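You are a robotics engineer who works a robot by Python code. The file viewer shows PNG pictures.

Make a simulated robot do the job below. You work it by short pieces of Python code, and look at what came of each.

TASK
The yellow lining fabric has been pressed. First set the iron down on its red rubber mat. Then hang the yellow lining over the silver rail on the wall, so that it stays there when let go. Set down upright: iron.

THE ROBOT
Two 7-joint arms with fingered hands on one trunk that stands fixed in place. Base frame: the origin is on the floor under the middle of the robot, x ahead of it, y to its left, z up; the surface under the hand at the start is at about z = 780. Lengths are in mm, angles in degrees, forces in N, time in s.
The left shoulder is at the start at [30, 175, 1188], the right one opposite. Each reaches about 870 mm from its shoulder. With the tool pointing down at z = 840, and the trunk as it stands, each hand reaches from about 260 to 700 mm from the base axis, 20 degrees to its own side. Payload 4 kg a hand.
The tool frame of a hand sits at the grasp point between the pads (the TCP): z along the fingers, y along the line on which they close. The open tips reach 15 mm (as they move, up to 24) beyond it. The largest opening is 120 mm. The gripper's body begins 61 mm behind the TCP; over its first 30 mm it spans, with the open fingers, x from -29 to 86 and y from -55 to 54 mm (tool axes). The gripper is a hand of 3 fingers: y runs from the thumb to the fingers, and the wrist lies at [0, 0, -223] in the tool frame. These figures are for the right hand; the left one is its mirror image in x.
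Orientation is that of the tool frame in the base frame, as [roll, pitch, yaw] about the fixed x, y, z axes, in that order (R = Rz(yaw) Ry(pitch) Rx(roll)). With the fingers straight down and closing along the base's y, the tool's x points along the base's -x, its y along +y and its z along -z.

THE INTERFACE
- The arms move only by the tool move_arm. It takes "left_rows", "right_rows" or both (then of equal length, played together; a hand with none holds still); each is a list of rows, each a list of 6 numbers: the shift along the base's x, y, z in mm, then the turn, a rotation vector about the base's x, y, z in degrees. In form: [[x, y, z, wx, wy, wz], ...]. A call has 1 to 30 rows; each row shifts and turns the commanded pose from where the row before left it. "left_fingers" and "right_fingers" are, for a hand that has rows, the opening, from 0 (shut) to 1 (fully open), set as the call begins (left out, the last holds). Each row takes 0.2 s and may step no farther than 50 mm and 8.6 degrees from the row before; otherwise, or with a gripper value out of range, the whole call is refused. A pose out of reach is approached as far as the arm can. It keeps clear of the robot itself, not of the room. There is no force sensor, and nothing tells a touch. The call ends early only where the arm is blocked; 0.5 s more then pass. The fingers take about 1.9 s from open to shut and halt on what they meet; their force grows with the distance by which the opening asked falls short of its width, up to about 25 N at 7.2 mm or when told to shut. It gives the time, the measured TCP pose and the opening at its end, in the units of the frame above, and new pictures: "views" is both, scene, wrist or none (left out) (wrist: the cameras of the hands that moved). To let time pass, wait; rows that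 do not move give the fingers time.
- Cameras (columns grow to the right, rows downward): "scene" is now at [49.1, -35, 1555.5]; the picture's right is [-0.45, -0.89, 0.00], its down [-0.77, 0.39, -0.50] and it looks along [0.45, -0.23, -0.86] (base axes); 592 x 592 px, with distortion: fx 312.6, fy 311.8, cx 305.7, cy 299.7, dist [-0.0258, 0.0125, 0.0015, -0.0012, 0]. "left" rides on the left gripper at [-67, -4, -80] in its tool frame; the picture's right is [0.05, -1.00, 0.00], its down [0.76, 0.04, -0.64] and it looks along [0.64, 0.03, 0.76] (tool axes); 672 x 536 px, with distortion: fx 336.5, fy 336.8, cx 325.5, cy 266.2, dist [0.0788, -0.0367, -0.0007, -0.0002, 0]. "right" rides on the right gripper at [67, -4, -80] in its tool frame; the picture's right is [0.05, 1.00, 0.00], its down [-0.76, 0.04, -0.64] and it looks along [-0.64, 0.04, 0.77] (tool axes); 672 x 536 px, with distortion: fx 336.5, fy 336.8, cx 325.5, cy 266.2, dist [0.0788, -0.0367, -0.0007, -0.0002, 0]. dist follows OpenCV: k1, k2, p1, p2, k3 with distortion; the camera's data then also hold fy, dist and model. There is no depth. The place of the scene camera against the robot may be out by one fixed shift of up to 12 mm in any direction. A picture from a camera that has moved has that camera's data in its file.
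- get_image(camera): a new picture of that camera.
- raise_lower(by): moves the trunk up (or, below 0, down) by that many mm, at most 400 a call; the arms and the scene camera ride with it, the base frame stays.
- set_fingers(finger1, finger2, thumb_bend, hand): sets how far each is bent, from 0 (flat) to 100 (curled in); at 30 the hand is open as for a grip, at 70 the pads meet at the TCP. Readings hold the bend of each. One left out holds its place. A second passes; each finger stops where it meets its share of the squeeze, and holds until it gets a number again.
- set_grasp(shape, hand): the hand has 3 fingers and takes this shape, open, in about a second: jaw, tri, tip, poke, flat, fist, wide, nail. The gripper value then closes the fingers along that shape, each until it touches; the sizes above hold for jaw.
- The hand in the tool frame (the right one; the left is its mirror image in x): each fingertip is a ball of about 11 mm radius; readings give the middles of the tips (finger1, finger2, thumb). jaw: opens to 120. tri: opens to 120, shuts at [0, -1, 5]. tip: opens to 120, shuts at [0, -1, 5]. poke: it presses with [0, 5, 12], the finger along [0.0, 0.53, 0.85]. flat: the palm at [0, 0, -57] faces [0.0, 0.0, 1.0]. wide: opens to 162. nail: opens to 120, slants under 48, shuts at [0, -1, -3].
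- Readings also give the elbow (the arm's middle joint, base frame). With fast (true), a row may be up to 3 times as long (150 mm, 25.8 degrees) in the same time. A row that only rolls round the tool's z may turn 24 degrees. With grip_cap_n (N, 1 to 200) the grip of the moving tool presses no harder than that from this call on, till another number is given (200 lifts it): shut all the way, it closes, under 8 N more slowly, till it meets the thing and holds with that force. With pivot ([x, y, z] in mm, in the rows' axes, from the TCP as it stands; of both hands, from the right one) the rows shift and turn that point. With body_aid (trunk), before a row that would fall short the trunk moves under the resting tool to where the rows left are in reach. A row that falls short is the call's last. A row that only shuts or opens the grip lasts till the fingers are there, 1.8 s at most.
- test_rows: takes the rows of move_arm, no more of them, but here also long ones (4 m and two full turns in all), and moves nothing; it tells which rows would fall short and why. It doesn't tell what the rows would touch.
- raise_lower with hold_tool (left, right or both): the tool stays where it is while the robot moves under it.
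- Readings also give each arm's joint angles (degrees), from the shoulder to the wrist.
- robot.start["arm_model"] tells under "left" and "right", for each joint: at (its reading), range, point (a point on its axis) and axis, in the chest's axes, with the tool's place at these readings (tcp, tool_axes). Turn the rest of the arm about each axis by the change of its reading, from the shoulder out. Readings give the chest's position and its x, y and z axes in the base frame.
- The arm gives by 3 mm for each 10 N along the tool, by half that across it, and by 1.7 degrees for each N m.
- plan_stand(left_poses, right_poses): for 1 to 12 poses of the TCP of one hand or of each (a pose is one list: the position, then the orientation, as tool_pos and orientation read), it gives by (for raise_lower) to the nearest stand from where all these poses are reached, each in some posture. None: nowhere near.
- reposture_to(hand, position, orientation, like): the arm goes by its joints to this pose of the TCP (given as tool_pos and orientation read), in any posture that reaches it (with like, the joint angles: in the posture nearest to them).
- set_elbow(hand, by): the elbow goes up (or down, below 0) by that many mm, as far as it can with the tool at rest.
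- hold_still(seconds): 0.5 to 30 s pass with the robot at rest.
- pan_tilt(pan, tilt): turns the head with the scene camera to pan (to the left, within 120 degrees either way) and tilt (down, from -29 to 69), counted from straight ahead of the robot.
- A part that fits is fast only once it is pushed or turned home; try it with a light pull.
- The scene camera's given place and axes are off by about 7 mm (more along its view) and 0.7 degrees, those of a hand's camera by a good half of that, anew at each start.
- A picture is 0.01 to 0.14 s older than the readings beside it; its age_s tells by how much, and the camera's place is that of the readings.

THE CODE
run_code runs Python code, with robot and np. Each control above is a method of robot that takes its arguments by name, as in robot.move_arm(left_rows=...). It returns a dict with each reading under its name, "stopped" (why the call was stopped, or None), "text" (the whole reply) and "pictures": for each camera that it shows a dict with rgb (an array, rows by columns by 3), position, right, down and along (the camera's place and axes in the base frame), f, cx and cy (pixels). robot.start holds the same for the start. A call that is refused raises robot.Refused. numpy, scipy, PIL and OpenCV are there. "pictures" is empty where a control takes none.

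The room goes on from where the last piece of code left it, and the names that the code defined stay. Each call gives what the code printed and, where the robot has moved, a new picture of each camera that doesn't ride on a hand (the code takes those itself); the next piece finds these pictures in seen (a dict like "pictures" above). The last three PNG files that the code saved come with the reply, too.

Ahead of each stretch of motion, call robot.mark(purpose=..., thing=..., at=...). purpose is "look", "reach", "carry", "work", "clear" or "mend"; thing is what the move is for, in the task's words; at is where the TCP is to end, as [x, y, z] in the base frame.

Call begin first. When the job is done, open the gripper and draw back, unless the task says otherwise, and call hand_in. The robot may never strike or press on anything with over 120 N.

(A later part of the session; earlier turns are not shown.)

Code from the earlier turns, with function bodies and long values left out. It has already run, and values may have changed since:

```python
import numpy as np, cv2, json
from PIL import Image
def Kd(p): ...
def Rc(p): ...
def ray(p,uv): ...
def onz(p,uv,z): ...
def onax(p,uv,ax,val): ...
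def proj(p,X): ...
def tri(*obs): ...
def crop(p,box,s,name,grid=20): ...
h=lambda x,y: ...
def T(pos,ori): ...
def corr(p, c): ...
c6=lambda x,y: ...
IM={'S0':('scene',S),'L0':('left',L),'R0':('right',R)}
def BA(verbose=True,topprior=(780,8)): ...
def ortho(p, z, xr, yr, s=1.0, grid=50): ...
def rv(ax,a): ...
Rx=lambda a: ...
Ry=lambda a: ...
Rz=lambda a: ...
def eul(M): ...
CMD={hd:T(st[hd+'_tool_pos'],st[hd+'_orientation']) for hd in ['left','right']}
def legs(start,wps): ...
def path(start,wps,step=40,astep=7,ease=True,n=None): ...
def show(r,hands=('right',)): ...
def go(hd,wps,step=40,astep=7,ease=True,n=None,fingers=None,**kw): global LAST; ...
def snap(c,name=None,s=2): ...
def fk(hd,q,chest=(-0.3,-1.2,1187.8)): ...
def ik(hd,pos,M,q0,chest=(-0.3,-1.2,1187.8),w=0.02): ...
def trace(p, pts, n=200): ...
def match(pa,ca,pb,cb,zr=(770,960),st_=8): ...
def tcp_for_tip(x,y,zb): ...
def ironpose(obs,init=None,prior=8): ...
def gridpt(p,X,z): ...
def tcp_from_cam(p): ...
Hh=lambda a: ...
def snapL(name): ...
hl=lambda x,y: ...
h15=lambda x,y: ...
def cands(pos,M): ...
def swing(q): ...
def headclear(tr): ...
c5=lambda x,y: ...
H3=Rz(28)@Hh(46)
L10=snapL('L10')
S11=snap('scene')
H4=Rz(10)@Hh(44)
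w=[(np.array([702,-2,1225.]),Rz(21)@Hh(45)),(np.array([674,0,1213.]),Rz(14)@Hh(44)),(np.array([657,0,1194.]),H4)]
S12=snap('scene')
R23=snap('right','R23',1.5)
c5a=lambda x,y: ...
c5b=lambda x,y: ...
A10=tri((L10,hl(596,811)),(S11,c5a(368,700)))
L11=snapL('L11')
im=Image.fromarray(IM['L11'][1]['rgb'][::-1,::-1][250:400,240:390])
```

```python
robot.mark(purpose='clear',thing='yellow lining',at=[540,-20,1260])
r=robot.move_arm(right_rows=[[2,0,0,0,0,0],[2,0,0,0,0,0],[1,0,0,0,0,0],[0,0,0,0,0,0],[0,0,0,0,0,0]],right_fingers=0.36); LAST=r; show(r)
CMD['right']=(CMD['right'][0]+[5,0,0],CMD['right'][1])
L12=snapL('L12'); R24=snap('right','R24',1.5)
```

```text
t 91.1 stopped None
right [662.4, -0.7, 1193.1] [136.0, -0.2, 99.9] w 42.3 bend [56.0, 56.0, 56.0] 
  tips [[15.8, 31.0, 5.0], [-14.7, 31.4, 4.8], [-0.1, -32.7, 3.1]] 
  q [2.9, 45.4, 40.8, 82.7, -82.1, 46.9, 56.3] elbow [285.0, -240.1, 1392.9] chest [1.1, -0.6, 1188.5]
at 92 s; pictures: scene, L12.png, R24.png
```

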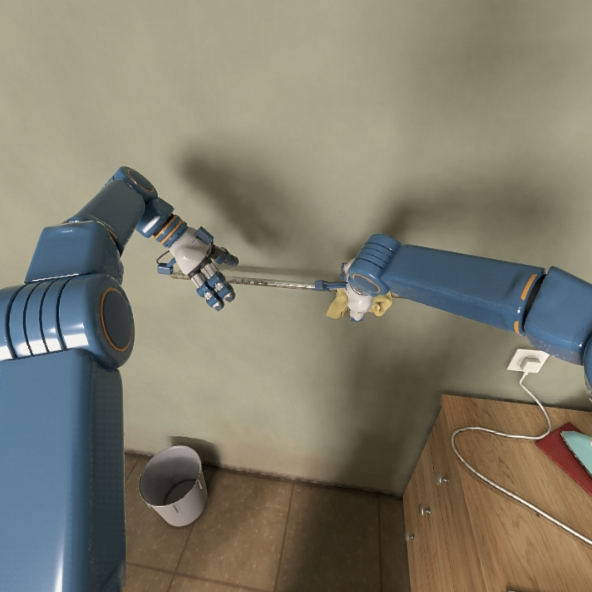

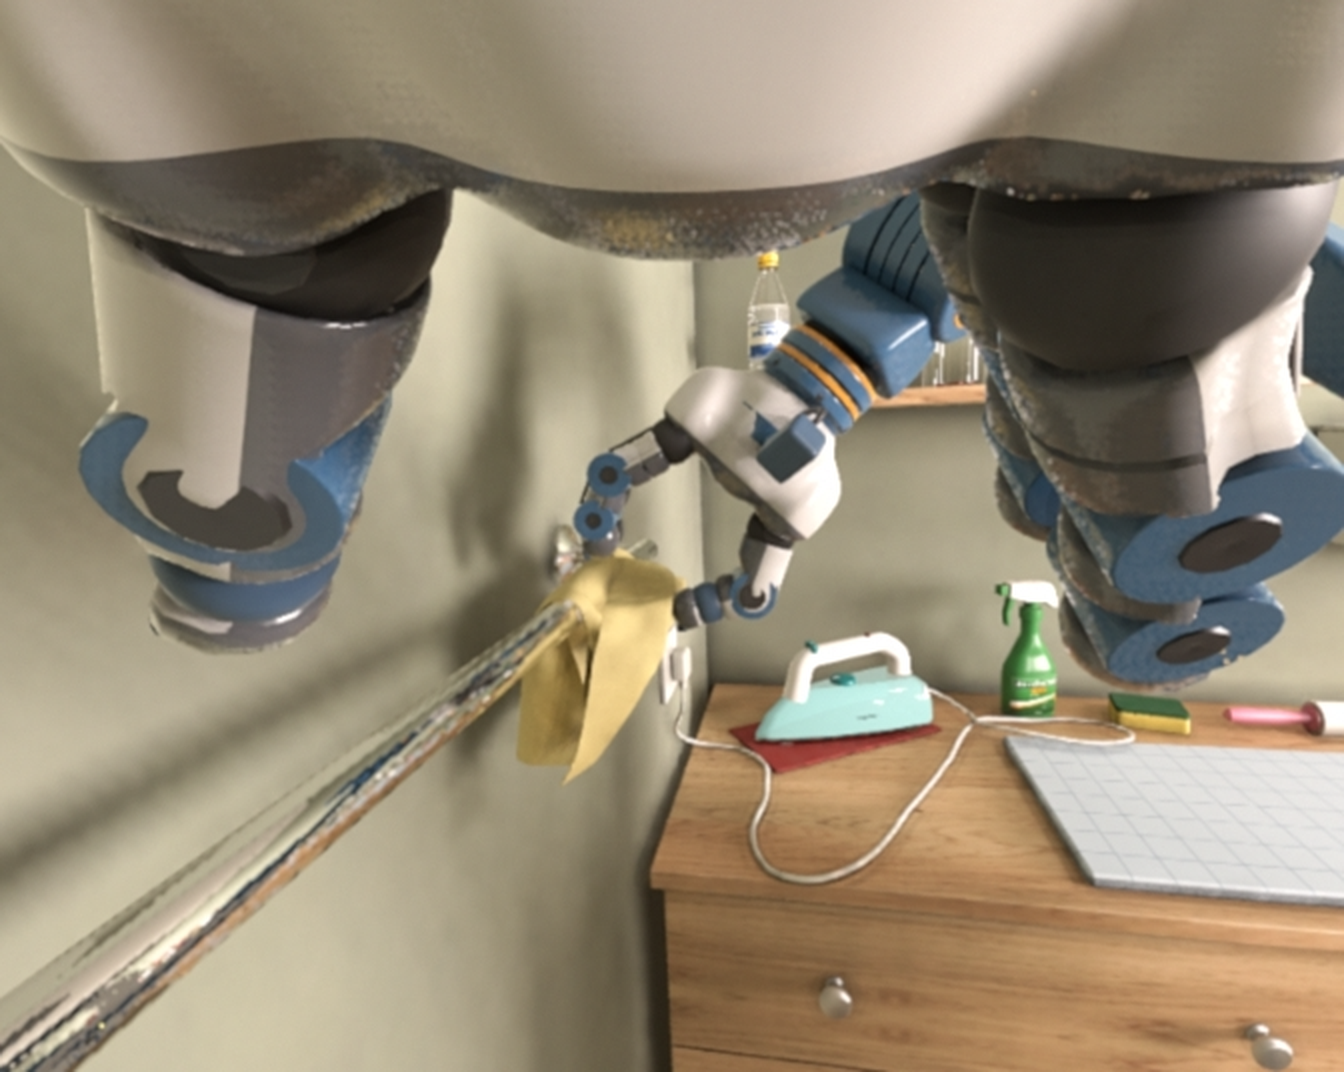

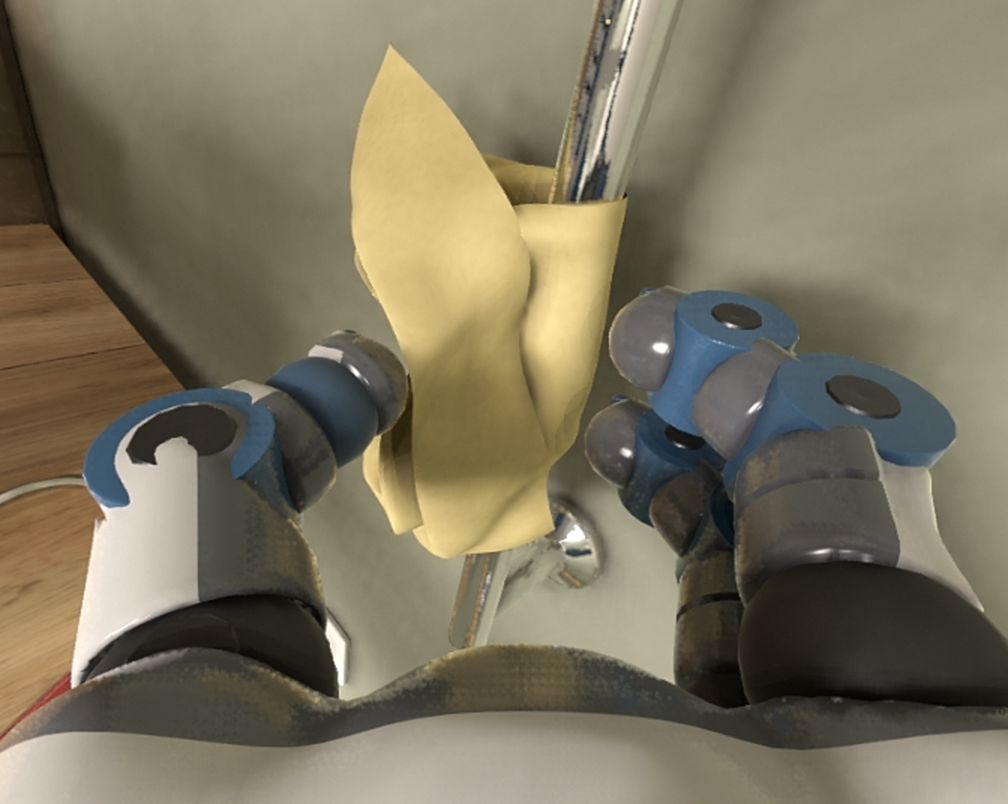

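```python
w=[(np.array([635,-4,1196.]),H4),(np.array([590,-35,1212.]),H4),(np.array([545,-150,1240.]),Rz(5)@Hh(40))]
rows=path(CMD['right'],w,step=22); print(robot.test_rows(right_rows=rows)['text'])
robot.mark(purpose='clear',thing='yellow lining',at=[545,-150,1240])
r=go('right',w,step=22,fingers=1.0)
L13=snapL('L13'); S13=snap('scene'); crop(S13,(290,240,450,380),6,'a.png',10)
```

```text
every row is in reach
right fingertips at the last pose, as now bent (base frame): [[571.0, -133.0, 1257.0], [574.0, -163.0, 1257.0], [521.0, -152.0, 1216.0]]
12 rows
t 94.3 stopped None
right [545.2, -149.6, 1239.1] [139.9, -0.1, 95.2] w 119.3 bend [30.0, 30.0, 28.0] 
  tips [[15.5, 69.9, 4.6], [-14.7, 71.1, 5.6], [0.3, -72.3, 3.1]] 
  q [29.5, 15.1, 50.0, 108.4, -60.3, 39.1, 44.7] elbow [137.6, -312.8, 1473.0] chest [1.0, -0.8, 1188.1]
at 94 s; pictures: scene, L13.png, a.png
```

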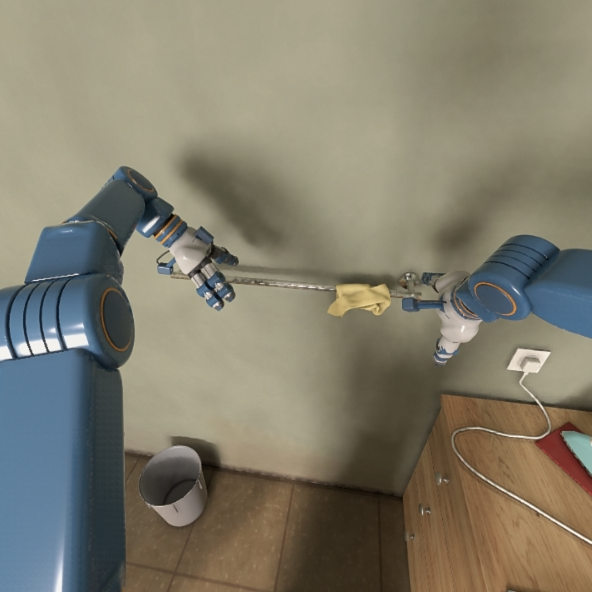

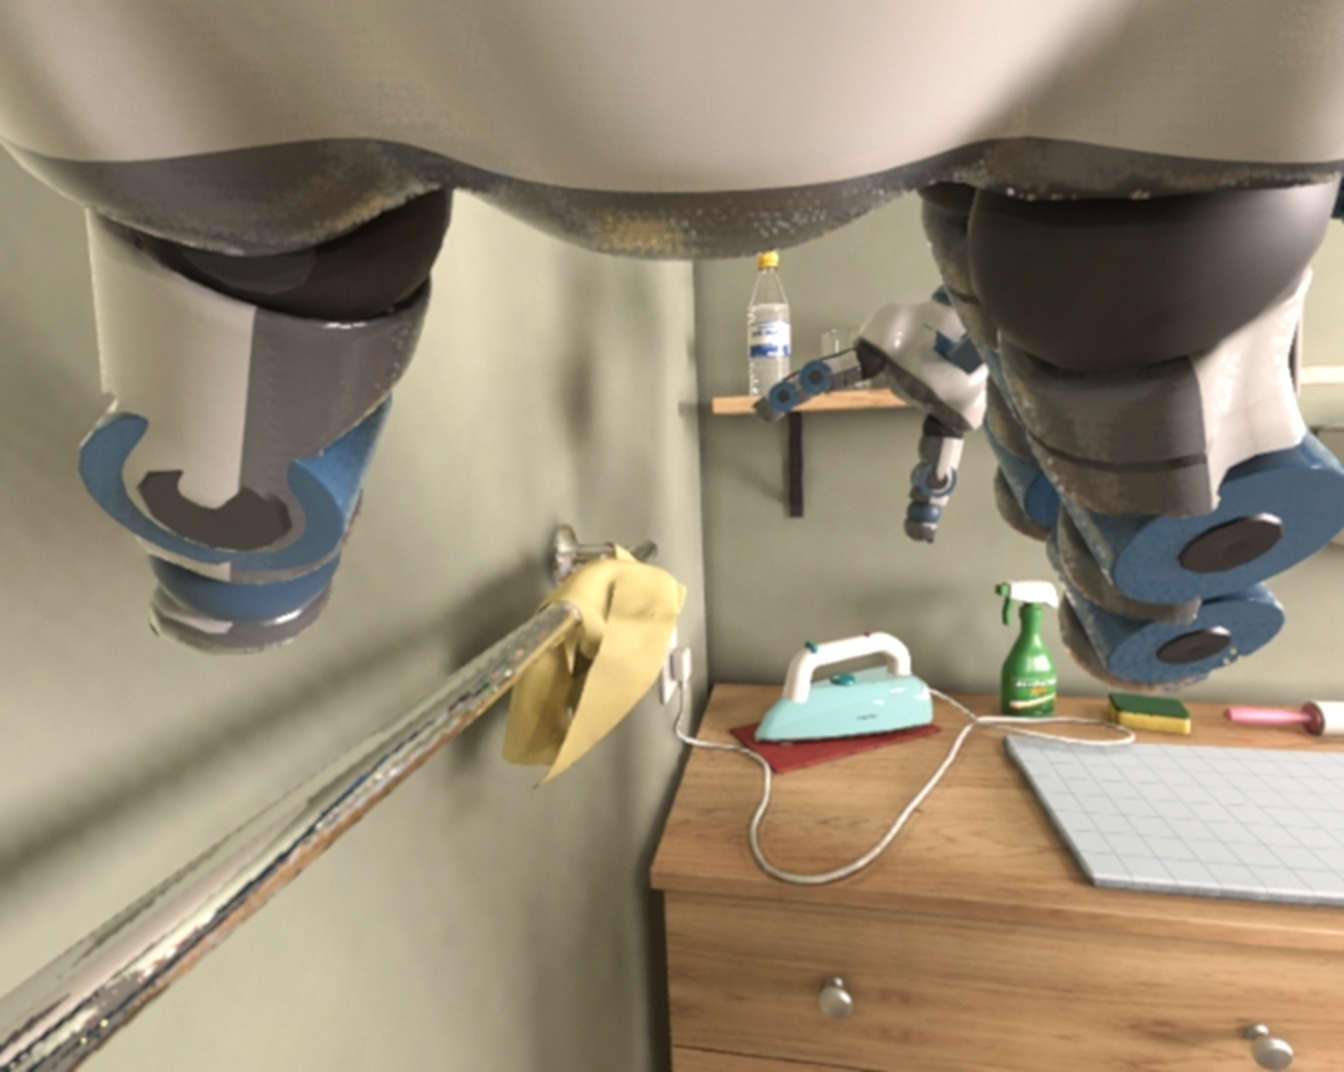

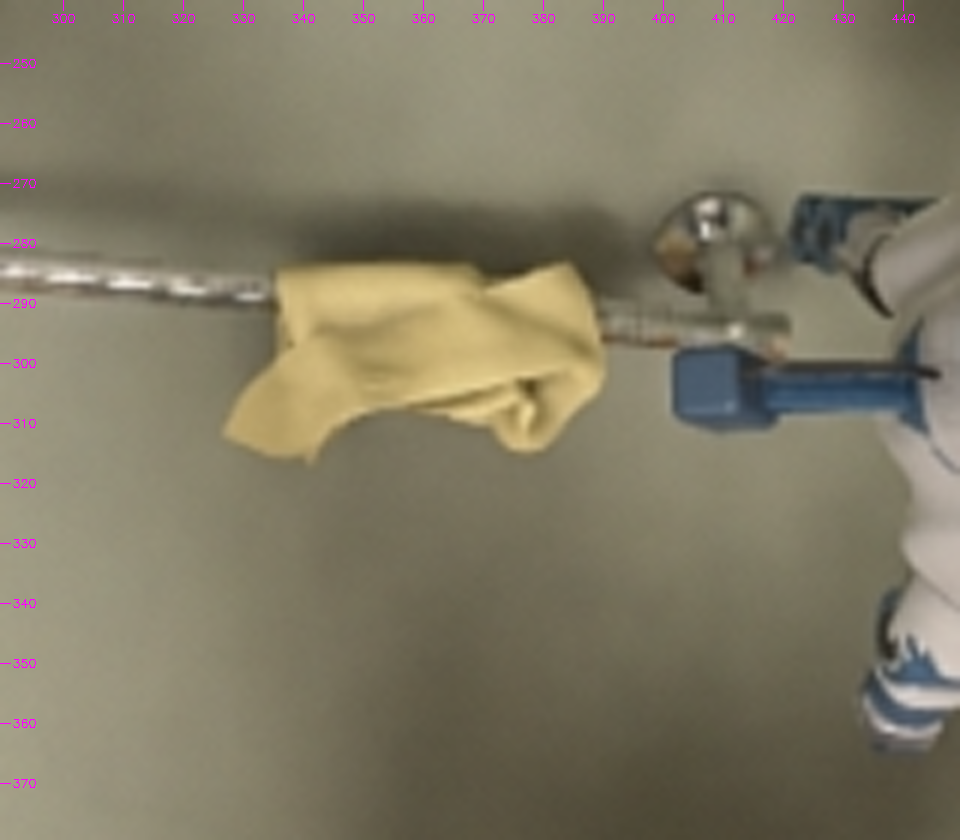

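```python
r=robot.hold_still(seconds=5); LAST=r
L14=snapL('L14'); S14=snap('scene'); crop(S14,(300,260,420,340),9,'a.png',10)
def zl(k): 
    im=Image.fromarray(IM[k][1]['rgb'][::-1,::-1][255:405,235:365]); return np.array(im.resize((im.width*5,im.height*5),Image.BICUBIC))
Image.fromarray(np.hstack([zl('L13'),zl('L14')])).save('b.png')
R25=snap('right','R25',1.5)
```

```text
at 99 s; pictures: scene, a.png, b.png, R25.png
```

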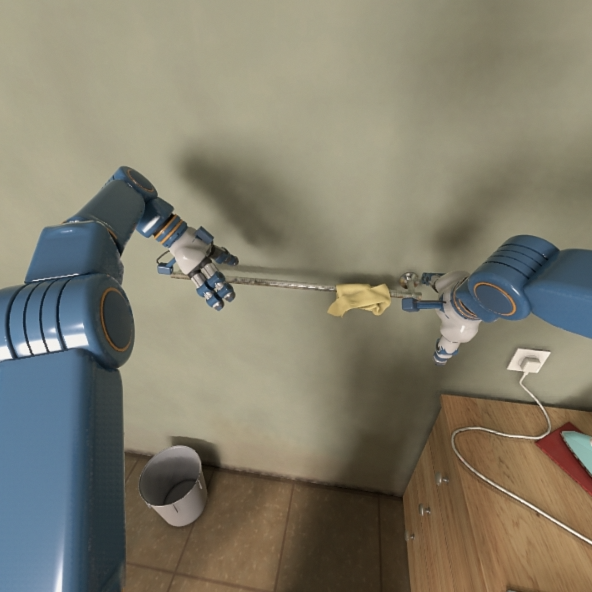

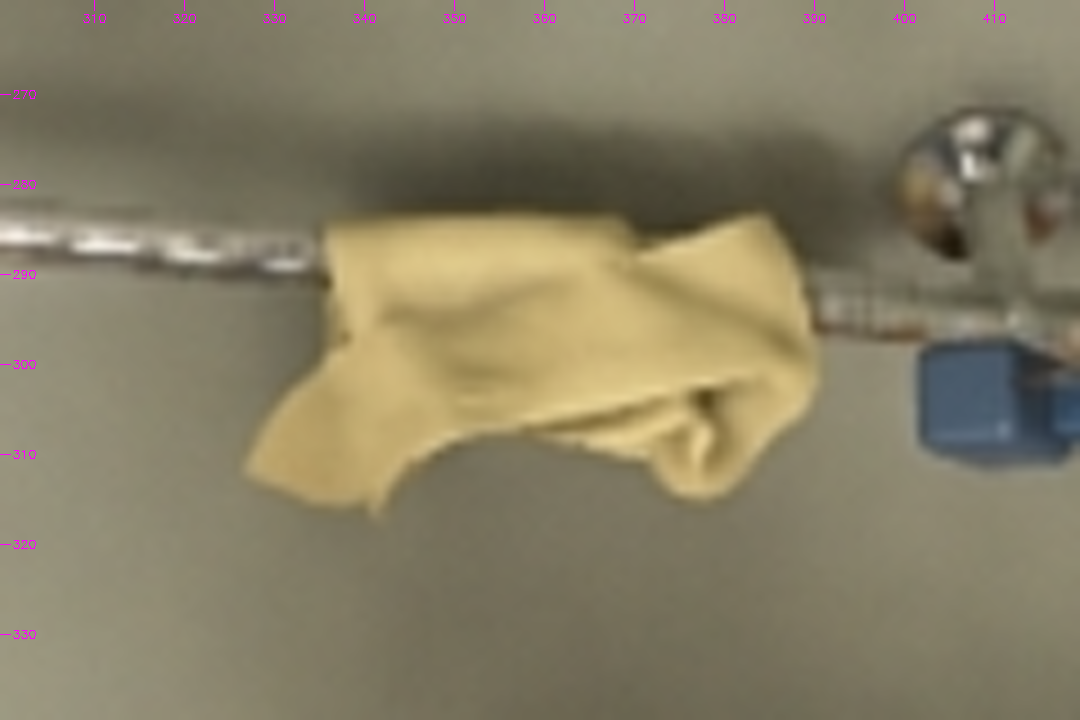

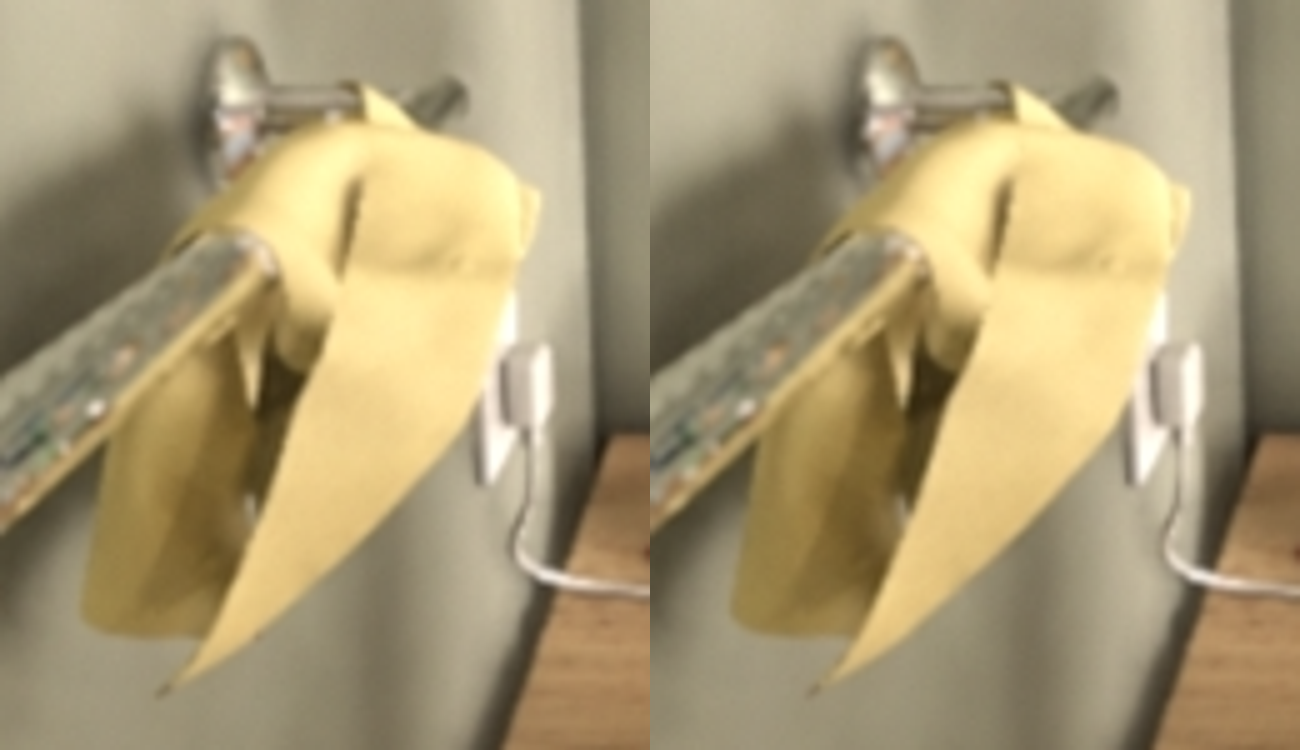

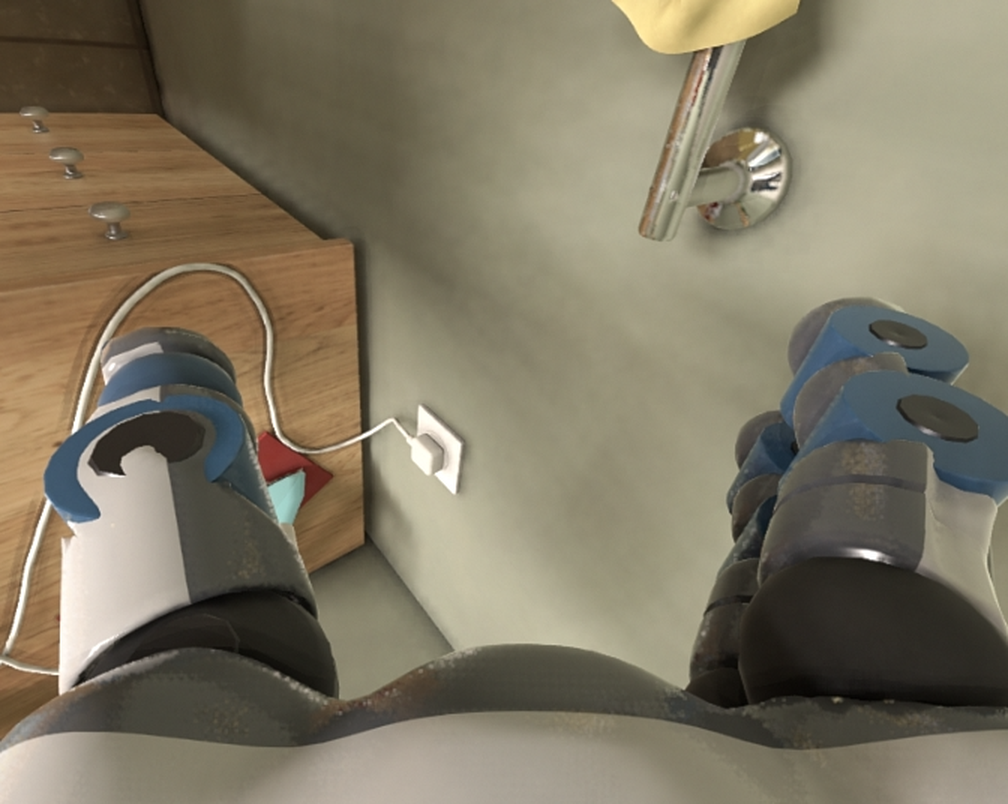

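```python
c9=lambda x,y:(300+x/9-.5,260+y/9-.5); z5=lambda x,y:(671-(235+x/5-.5),535-(255+y/5-.5))
print('front corner',tri((L14,z5(163,692)),(S14,c9(378,520))))
print('near edge on rail',tri((L14,z5(232,228)),(S14,c9(328,235))))
print('far peak',tri((L14,z5(362,84)),(S14,c9(765,213))))
H5=Rz(0)@Hh(88)
w=[(np.array([560,-70,1200.]),Rz(3)@Hh(66)),(np.array([598,-5,1165.]),H5)]
nxt=[(np.array([660,-5,1168.]),H5),(np.array([635,-5,1125.]),Hh(80)),(np.array([660,-5,1085.]),Hh(65)),(np.array([560,-60,1100.]),Hh(65))]
t=robot.test_rows(right_rows=path(CMD['right'],w,step=30)+path(w[-1],nxt,step=25))['text']; print(t)
if t.startswith('every'):
    robot.mark(purpose='mend',thing='yellow lining',at=[660,-5,1168])
    r=go('right',w,step=30,fingers=0.5)
    R26=snap('right','R26'); L15=snapL('L15'); S15=snap('scene'); crop(S15,(300,260,420,340),9,'a.png',10)
```

```text
front corner (array([ 733.3,   21.9, 1066.6]), [0.6, 0.6])
near edge on rail (array([ 702.3,   41. , 1183.2]), [1.4, 1.4])
far peak (array([ 706.9,  -69.4, 1195.5]), [3.7, 3.7])
every row is in reach
right fingertips at the last pose, as now bent (base frame): [[594.0, -45.0, 1161.0], [594.0, -75.0, 1162.0], [532.0, -60.0, 1033.0]]
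9 rows
t 101.6 stopped None
right [598.8, -5.3, 1165.8] [91.9, -0.3, 90.1] w 60.0 bend [50.0, 50.0, 50.0] 
  tips [[14.8, 40.0, 4.7], [-15.6, 40.0, 4.5], [-0.3, -42.5, 2.8]] 
  q [5.1, 51.3, 35.0, 119.5, -161.9, 82.6, 130.4] elbow [309.9, -241.5, 1360.5] chest [1.1, -0.5, 1188.2]
at 102 s; pictures: scene, R26.png, L15.png, a.png
```

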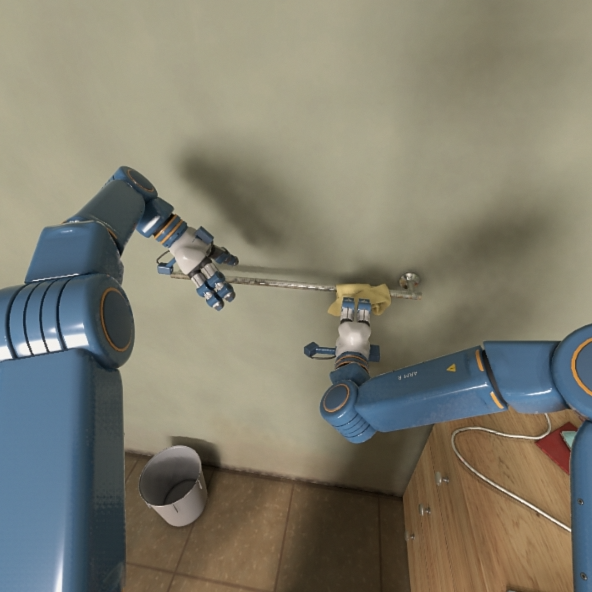

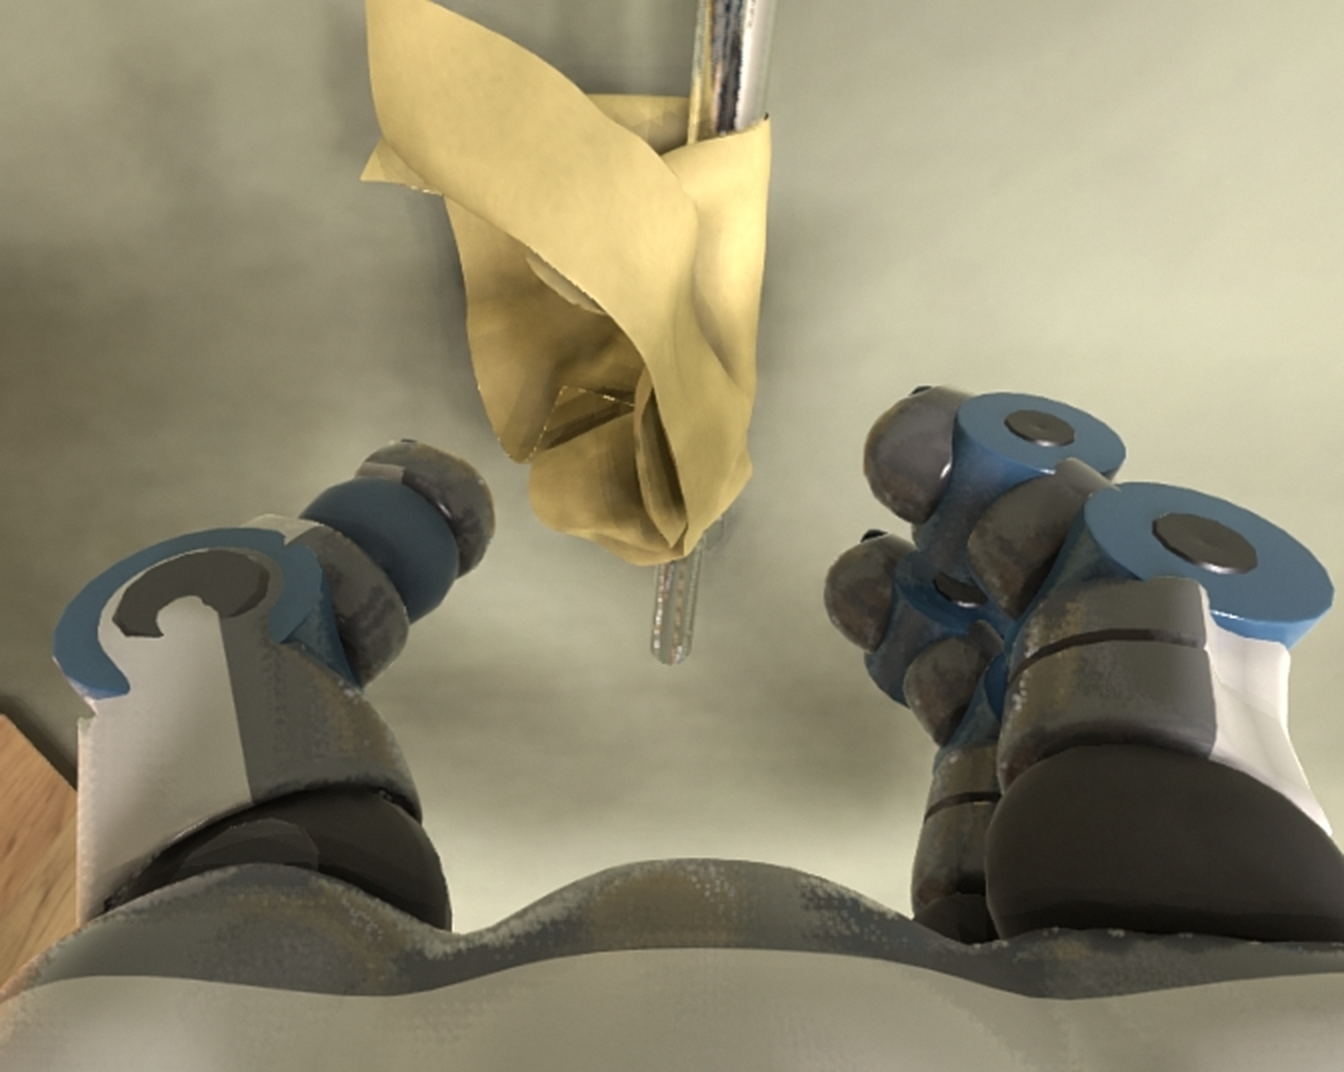

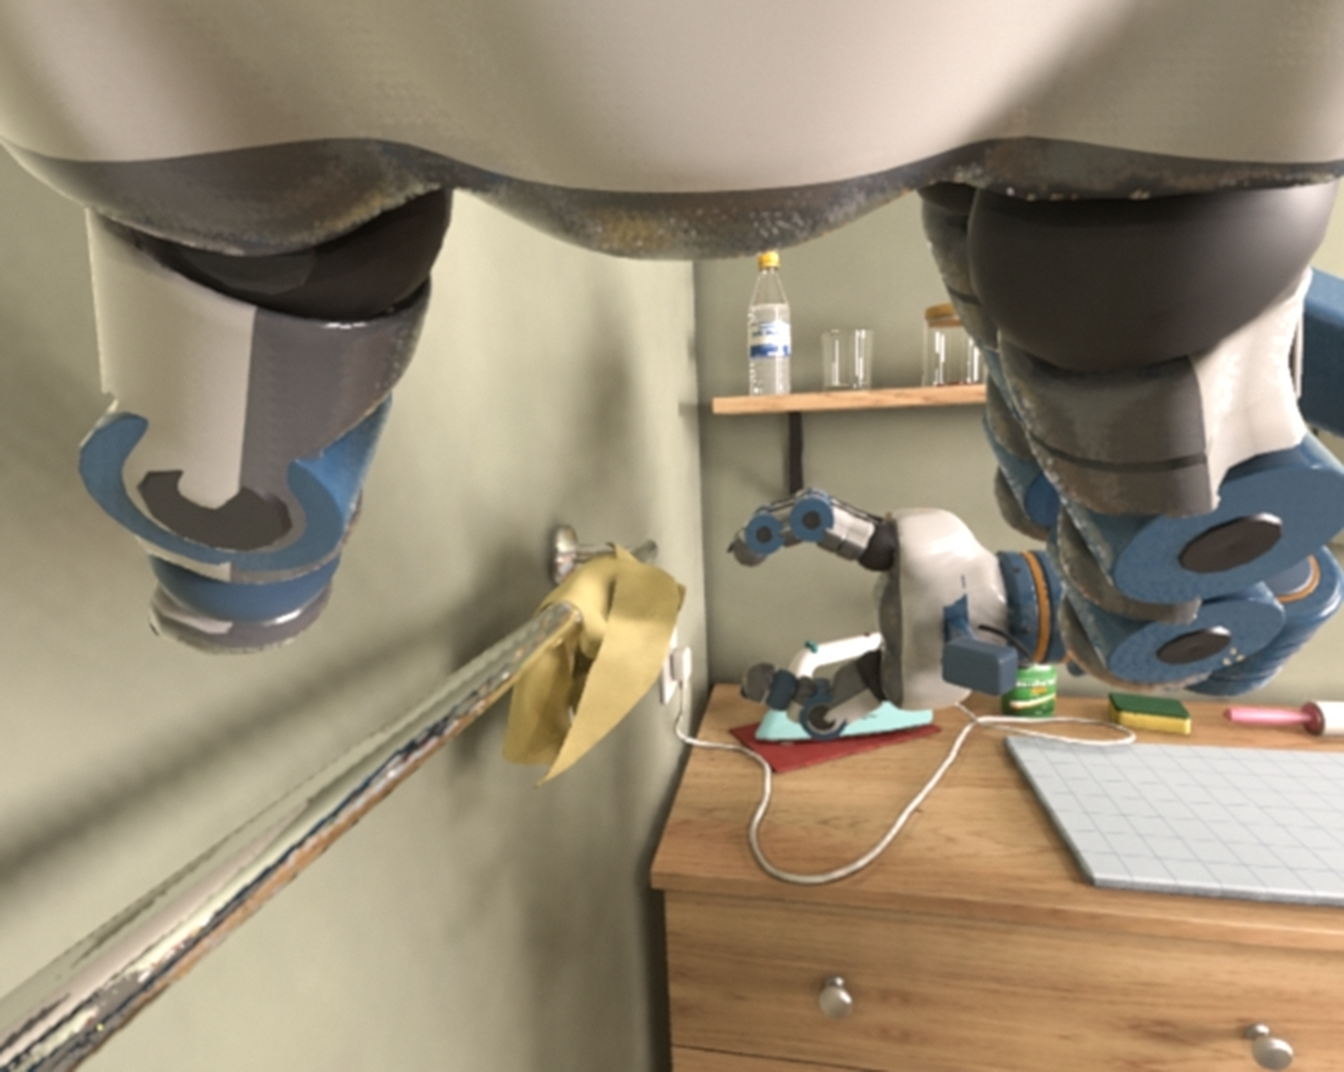

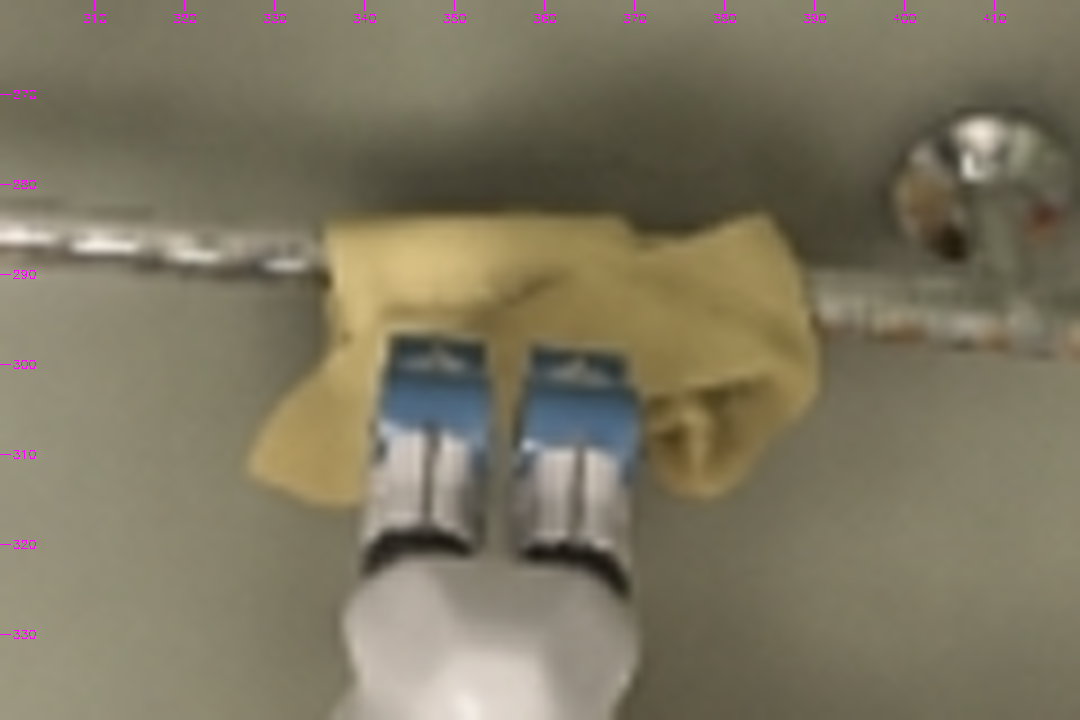

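```python
from scipy.interpolate import splprep,splev
def dens(pts,n=200):
    pts=np.array(pts,float); d=np.r_[0,np.cumsum(np.linalg.norm(np.diff(pts,axis=0),axis=1))]; u=np.linspace(0,d[-1],n)
    return np.c_[np.interp(u,d,pts[:,0]),np.interp(u,d,pts[:,1])]
hemR=[h(368,20),h(384,138),h(445,195),h(530,250),h(585,293),h(615,320),h(650,378),h(668,450),h(686,530)]
hemL=dens([z5(*p) for p in [(540,190),(520,262),(497,340),(470,420),(400,500),(300,590),(165,690)]])
hemS=dens([c9(*p) for p in [(248,472),(340,505),(385,500),(420,455),(470,432),(520,428),(600,408),(700,390),(760,378)]])
from scipy.spatial import cKDTree
for uv in hemR:
    o,v=ray(R26,uv); ts=np.arange(100,300,.5); X=o+ts[:,None]*v; out=[]
    for cam,c in [(L14,hemL),(S14,hemS)]:
        d,_=cKDTree(c).query(proj(cam,X)); i=d.argmin(); out.append((X[i].round(0).tolist(),round(d[i],1)))
    print(np.round(uv),out)
print('far corner',tri((R26,h(686,545)),(L14,z5(540,190))))
print('crest',[onax(R26,uv,0,675).round(0).tolist() for uv in [h(660,155),h(697,215),h(695,300),h(745,390)]])
```

```text
[184.  10.] [([708.0, 50.0, 1093.0], np.float64(0.1)), ([714.0, 49.0, 1091.0], np.float64(0.2))]
[192.  69.] [([698.0, 29.0, 1096.0], np.float64(0.2)), ([708.0, 27.0, 1092.0], np.float64(0.1))]
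[222.  97.] [([675.0, 24.0, 1115.0], np.float64(0.1)), ([720.0, 12.0, 1101.0], np.float64(0.0))]
[265. 125.] [([657.0, 20.0, 1136.0], np.float64(0.1)), ([678.0, 13.0, 1132.0], np.float64(0.0))]
[292. 146.] [([653.0, 13.0, 1148.0], np.float64(0.3)), ([665.0, 9.0, 1146.0], np.float64(0.1))]
[307. 160.] [([652.0, 9.0, 1154.0], np.float64(0.3)), ([659.0, 6.0, 1154.0], np.float64(0.0))]
[325. 189.] [([650.0, -3.0, 1162.0], np.float64(0.2)), ([655.0, -5.0, 1162.0], np.float64(0.1))]
[334. 225.] [([651.0, -21.0, 1167.0], np.float64(0.2)), ([658.0, -26.0, 1168.0], np.float64(0.1))]
[343. 265.] [([651.0, -46.0, 1174.0], np.float64(4.3)), ([663.0, -56.0, 1175.0], np.float64(0.1))]
far corner (array([ 652.3,  -50.3, 1171. ]), [3.6, 3.6])
crest [[675.0, 35.0, 1161.0], [675.0, 24.0, 1170.0], [675.0, 5.0, 1172.0], [675.0, -17.0, 1187.0]]
at 102 s; pictures: none, as the robot has not moved
```

```python
gp=np.array([659,-10,1168.])
w=[(gp,H5)]
print(robot.test_rows(right_rows=path(CMD['right'],w,step=16))['text'])
robot.mark(purpose='mend',thing='yellow lining',at=gp.round().tolist())
r=go('right',w,step=16,fingers=0.42)
R27=snap('right','R27',1.5); L16=snapL('L16')
```

```text
every row is in reach
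right fingertips at the last pose, as now bent (base frame): [[665.0, 5.0, 1208.0], [665.0, -25.0, 1208.0], [660.0, -10.0, 1126.0]]
6 rows
t 103.2 stopped None
right [658.4, -9.0, 1168.4] [92.0, -0.2, 90.1] w 49.4 bend [53.0, 53.0, 53.0] 
  tips [[14.6, 35.7, 4.5], [-15.2, 35.7, 5.6], [0.0, -36.7, 3.5]] 
  q [5.4, 54.0, 33.6, 107.2, -163.6, 72.5, 128.0] elbow [317.9, -237.5, 1349.0] chest [1.1, -0.6, 1188.1]
at 103 s; pictures: scene, R27.png, L16.png
```

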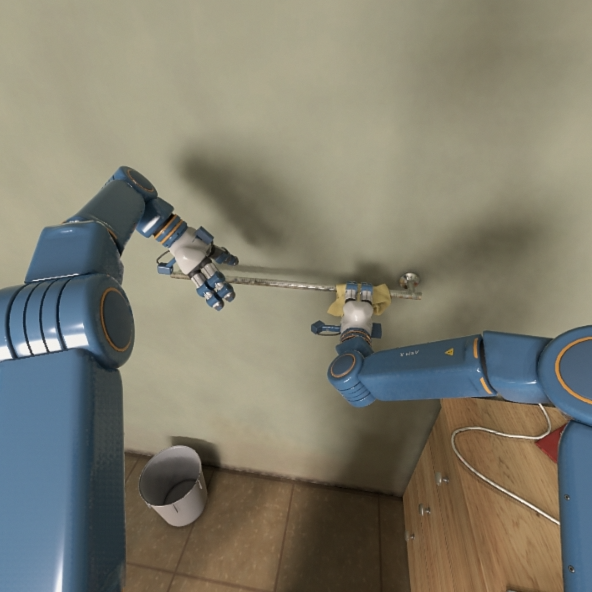

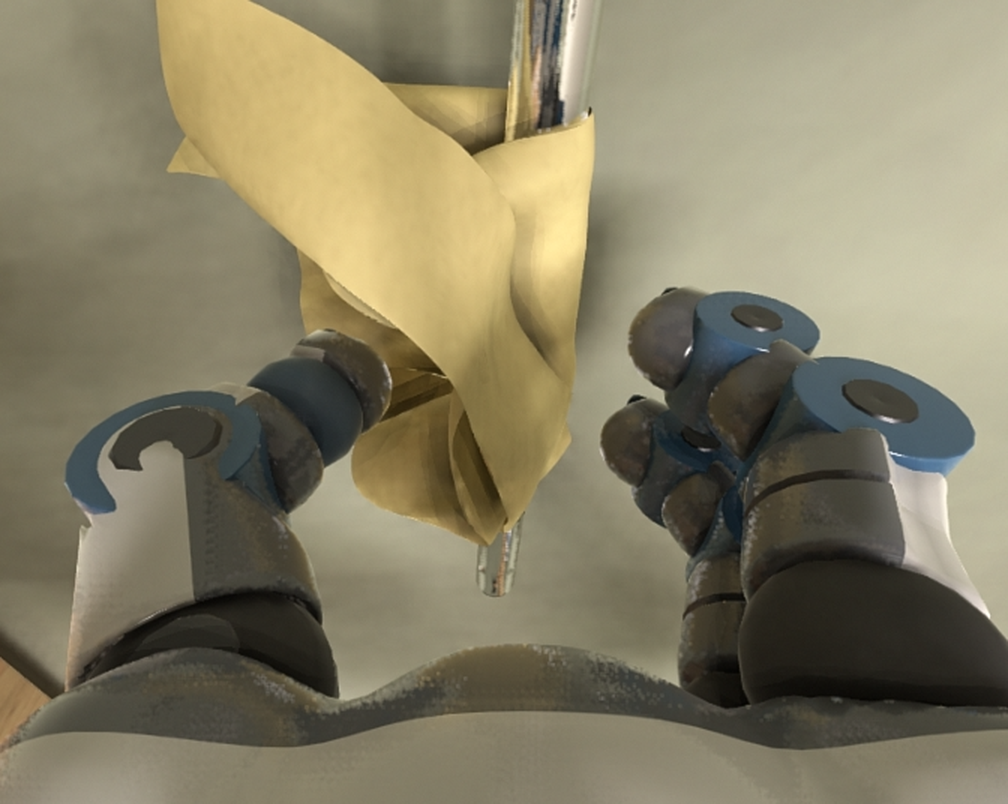

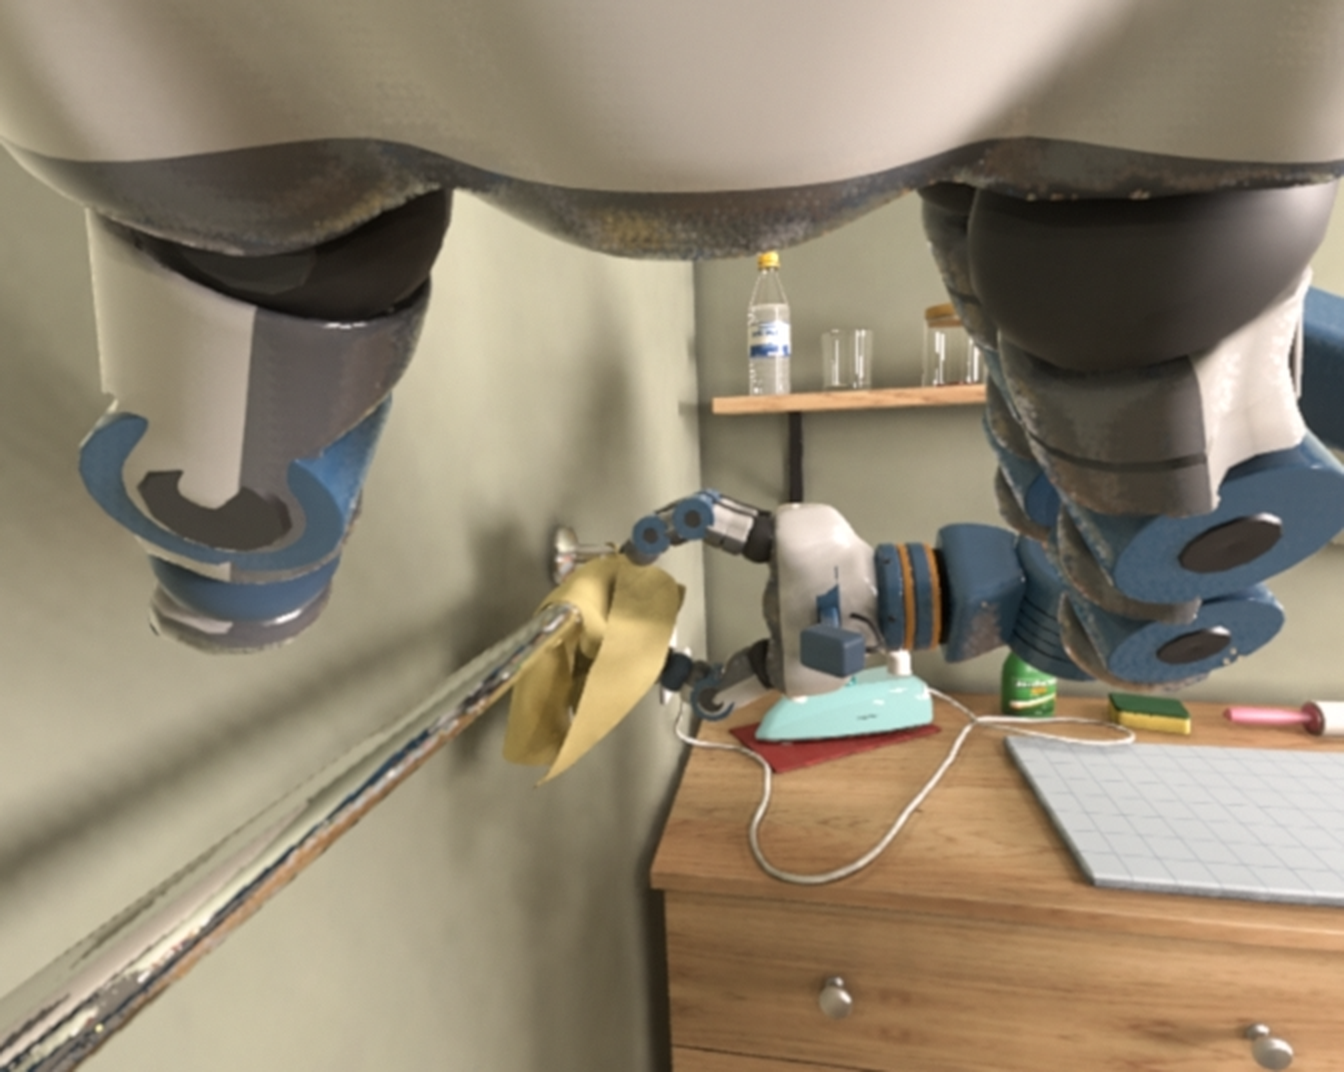

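```python
r=robot.move_arm(right_rows=[[0]*6],right_fingers=0.0); show(r); LAST=r
R28=snap('right','R28',1.5)
robot.mark(purpose='work',thing='yellow lining',at=[668,-10,1085])
w=[(np.array([648,-10,1150.]),Hh(85)),(np.array([648,-10,1125.]),Hh(80))]
r=go('right',w,step=10,astep=3)
R29=snap('right','R29',1.5); L17=snapL('L17')
```

```text
t 105.1 stopped None
right [658.5, -8.7, 1168.0] [92.0, -0.3, 90.1] w 0.0 bend [64.0, 64.0, 70.0] 
  tips [[16.0, 11.0, 7.5], [-14.9, 12.0, 7.8], [-0.2, -11.5, 4.4]] 
  q [5.4, 54.1, 33.6, 107.1, -163.6, 72.5, 128.0] elbow [315.1, -240.8, 1346.0] chest [1.2, -0.6, 1188.1]
7 rows
t 107.1 stopped None
right [648.7, -9.1, 1123.8] [99.8, 0.1, 90.1] w 0.0 bend [77.0, 75.0, 70.0] 
  tips [[24.5, -2.2, 1.6], [-23.1, 1.7, 3.2], [0.0, 0.3, 1.3]] 
  q [5.9, 55.4, 33.4, 108.8, -158.7, 70.3, 126.5] elbow [322.6, -240.5, 1337.3] chest [1.3, -0.6, 1188.1]
at 108 s; pictures: scene, R28.png, R29.png, L17.png
```

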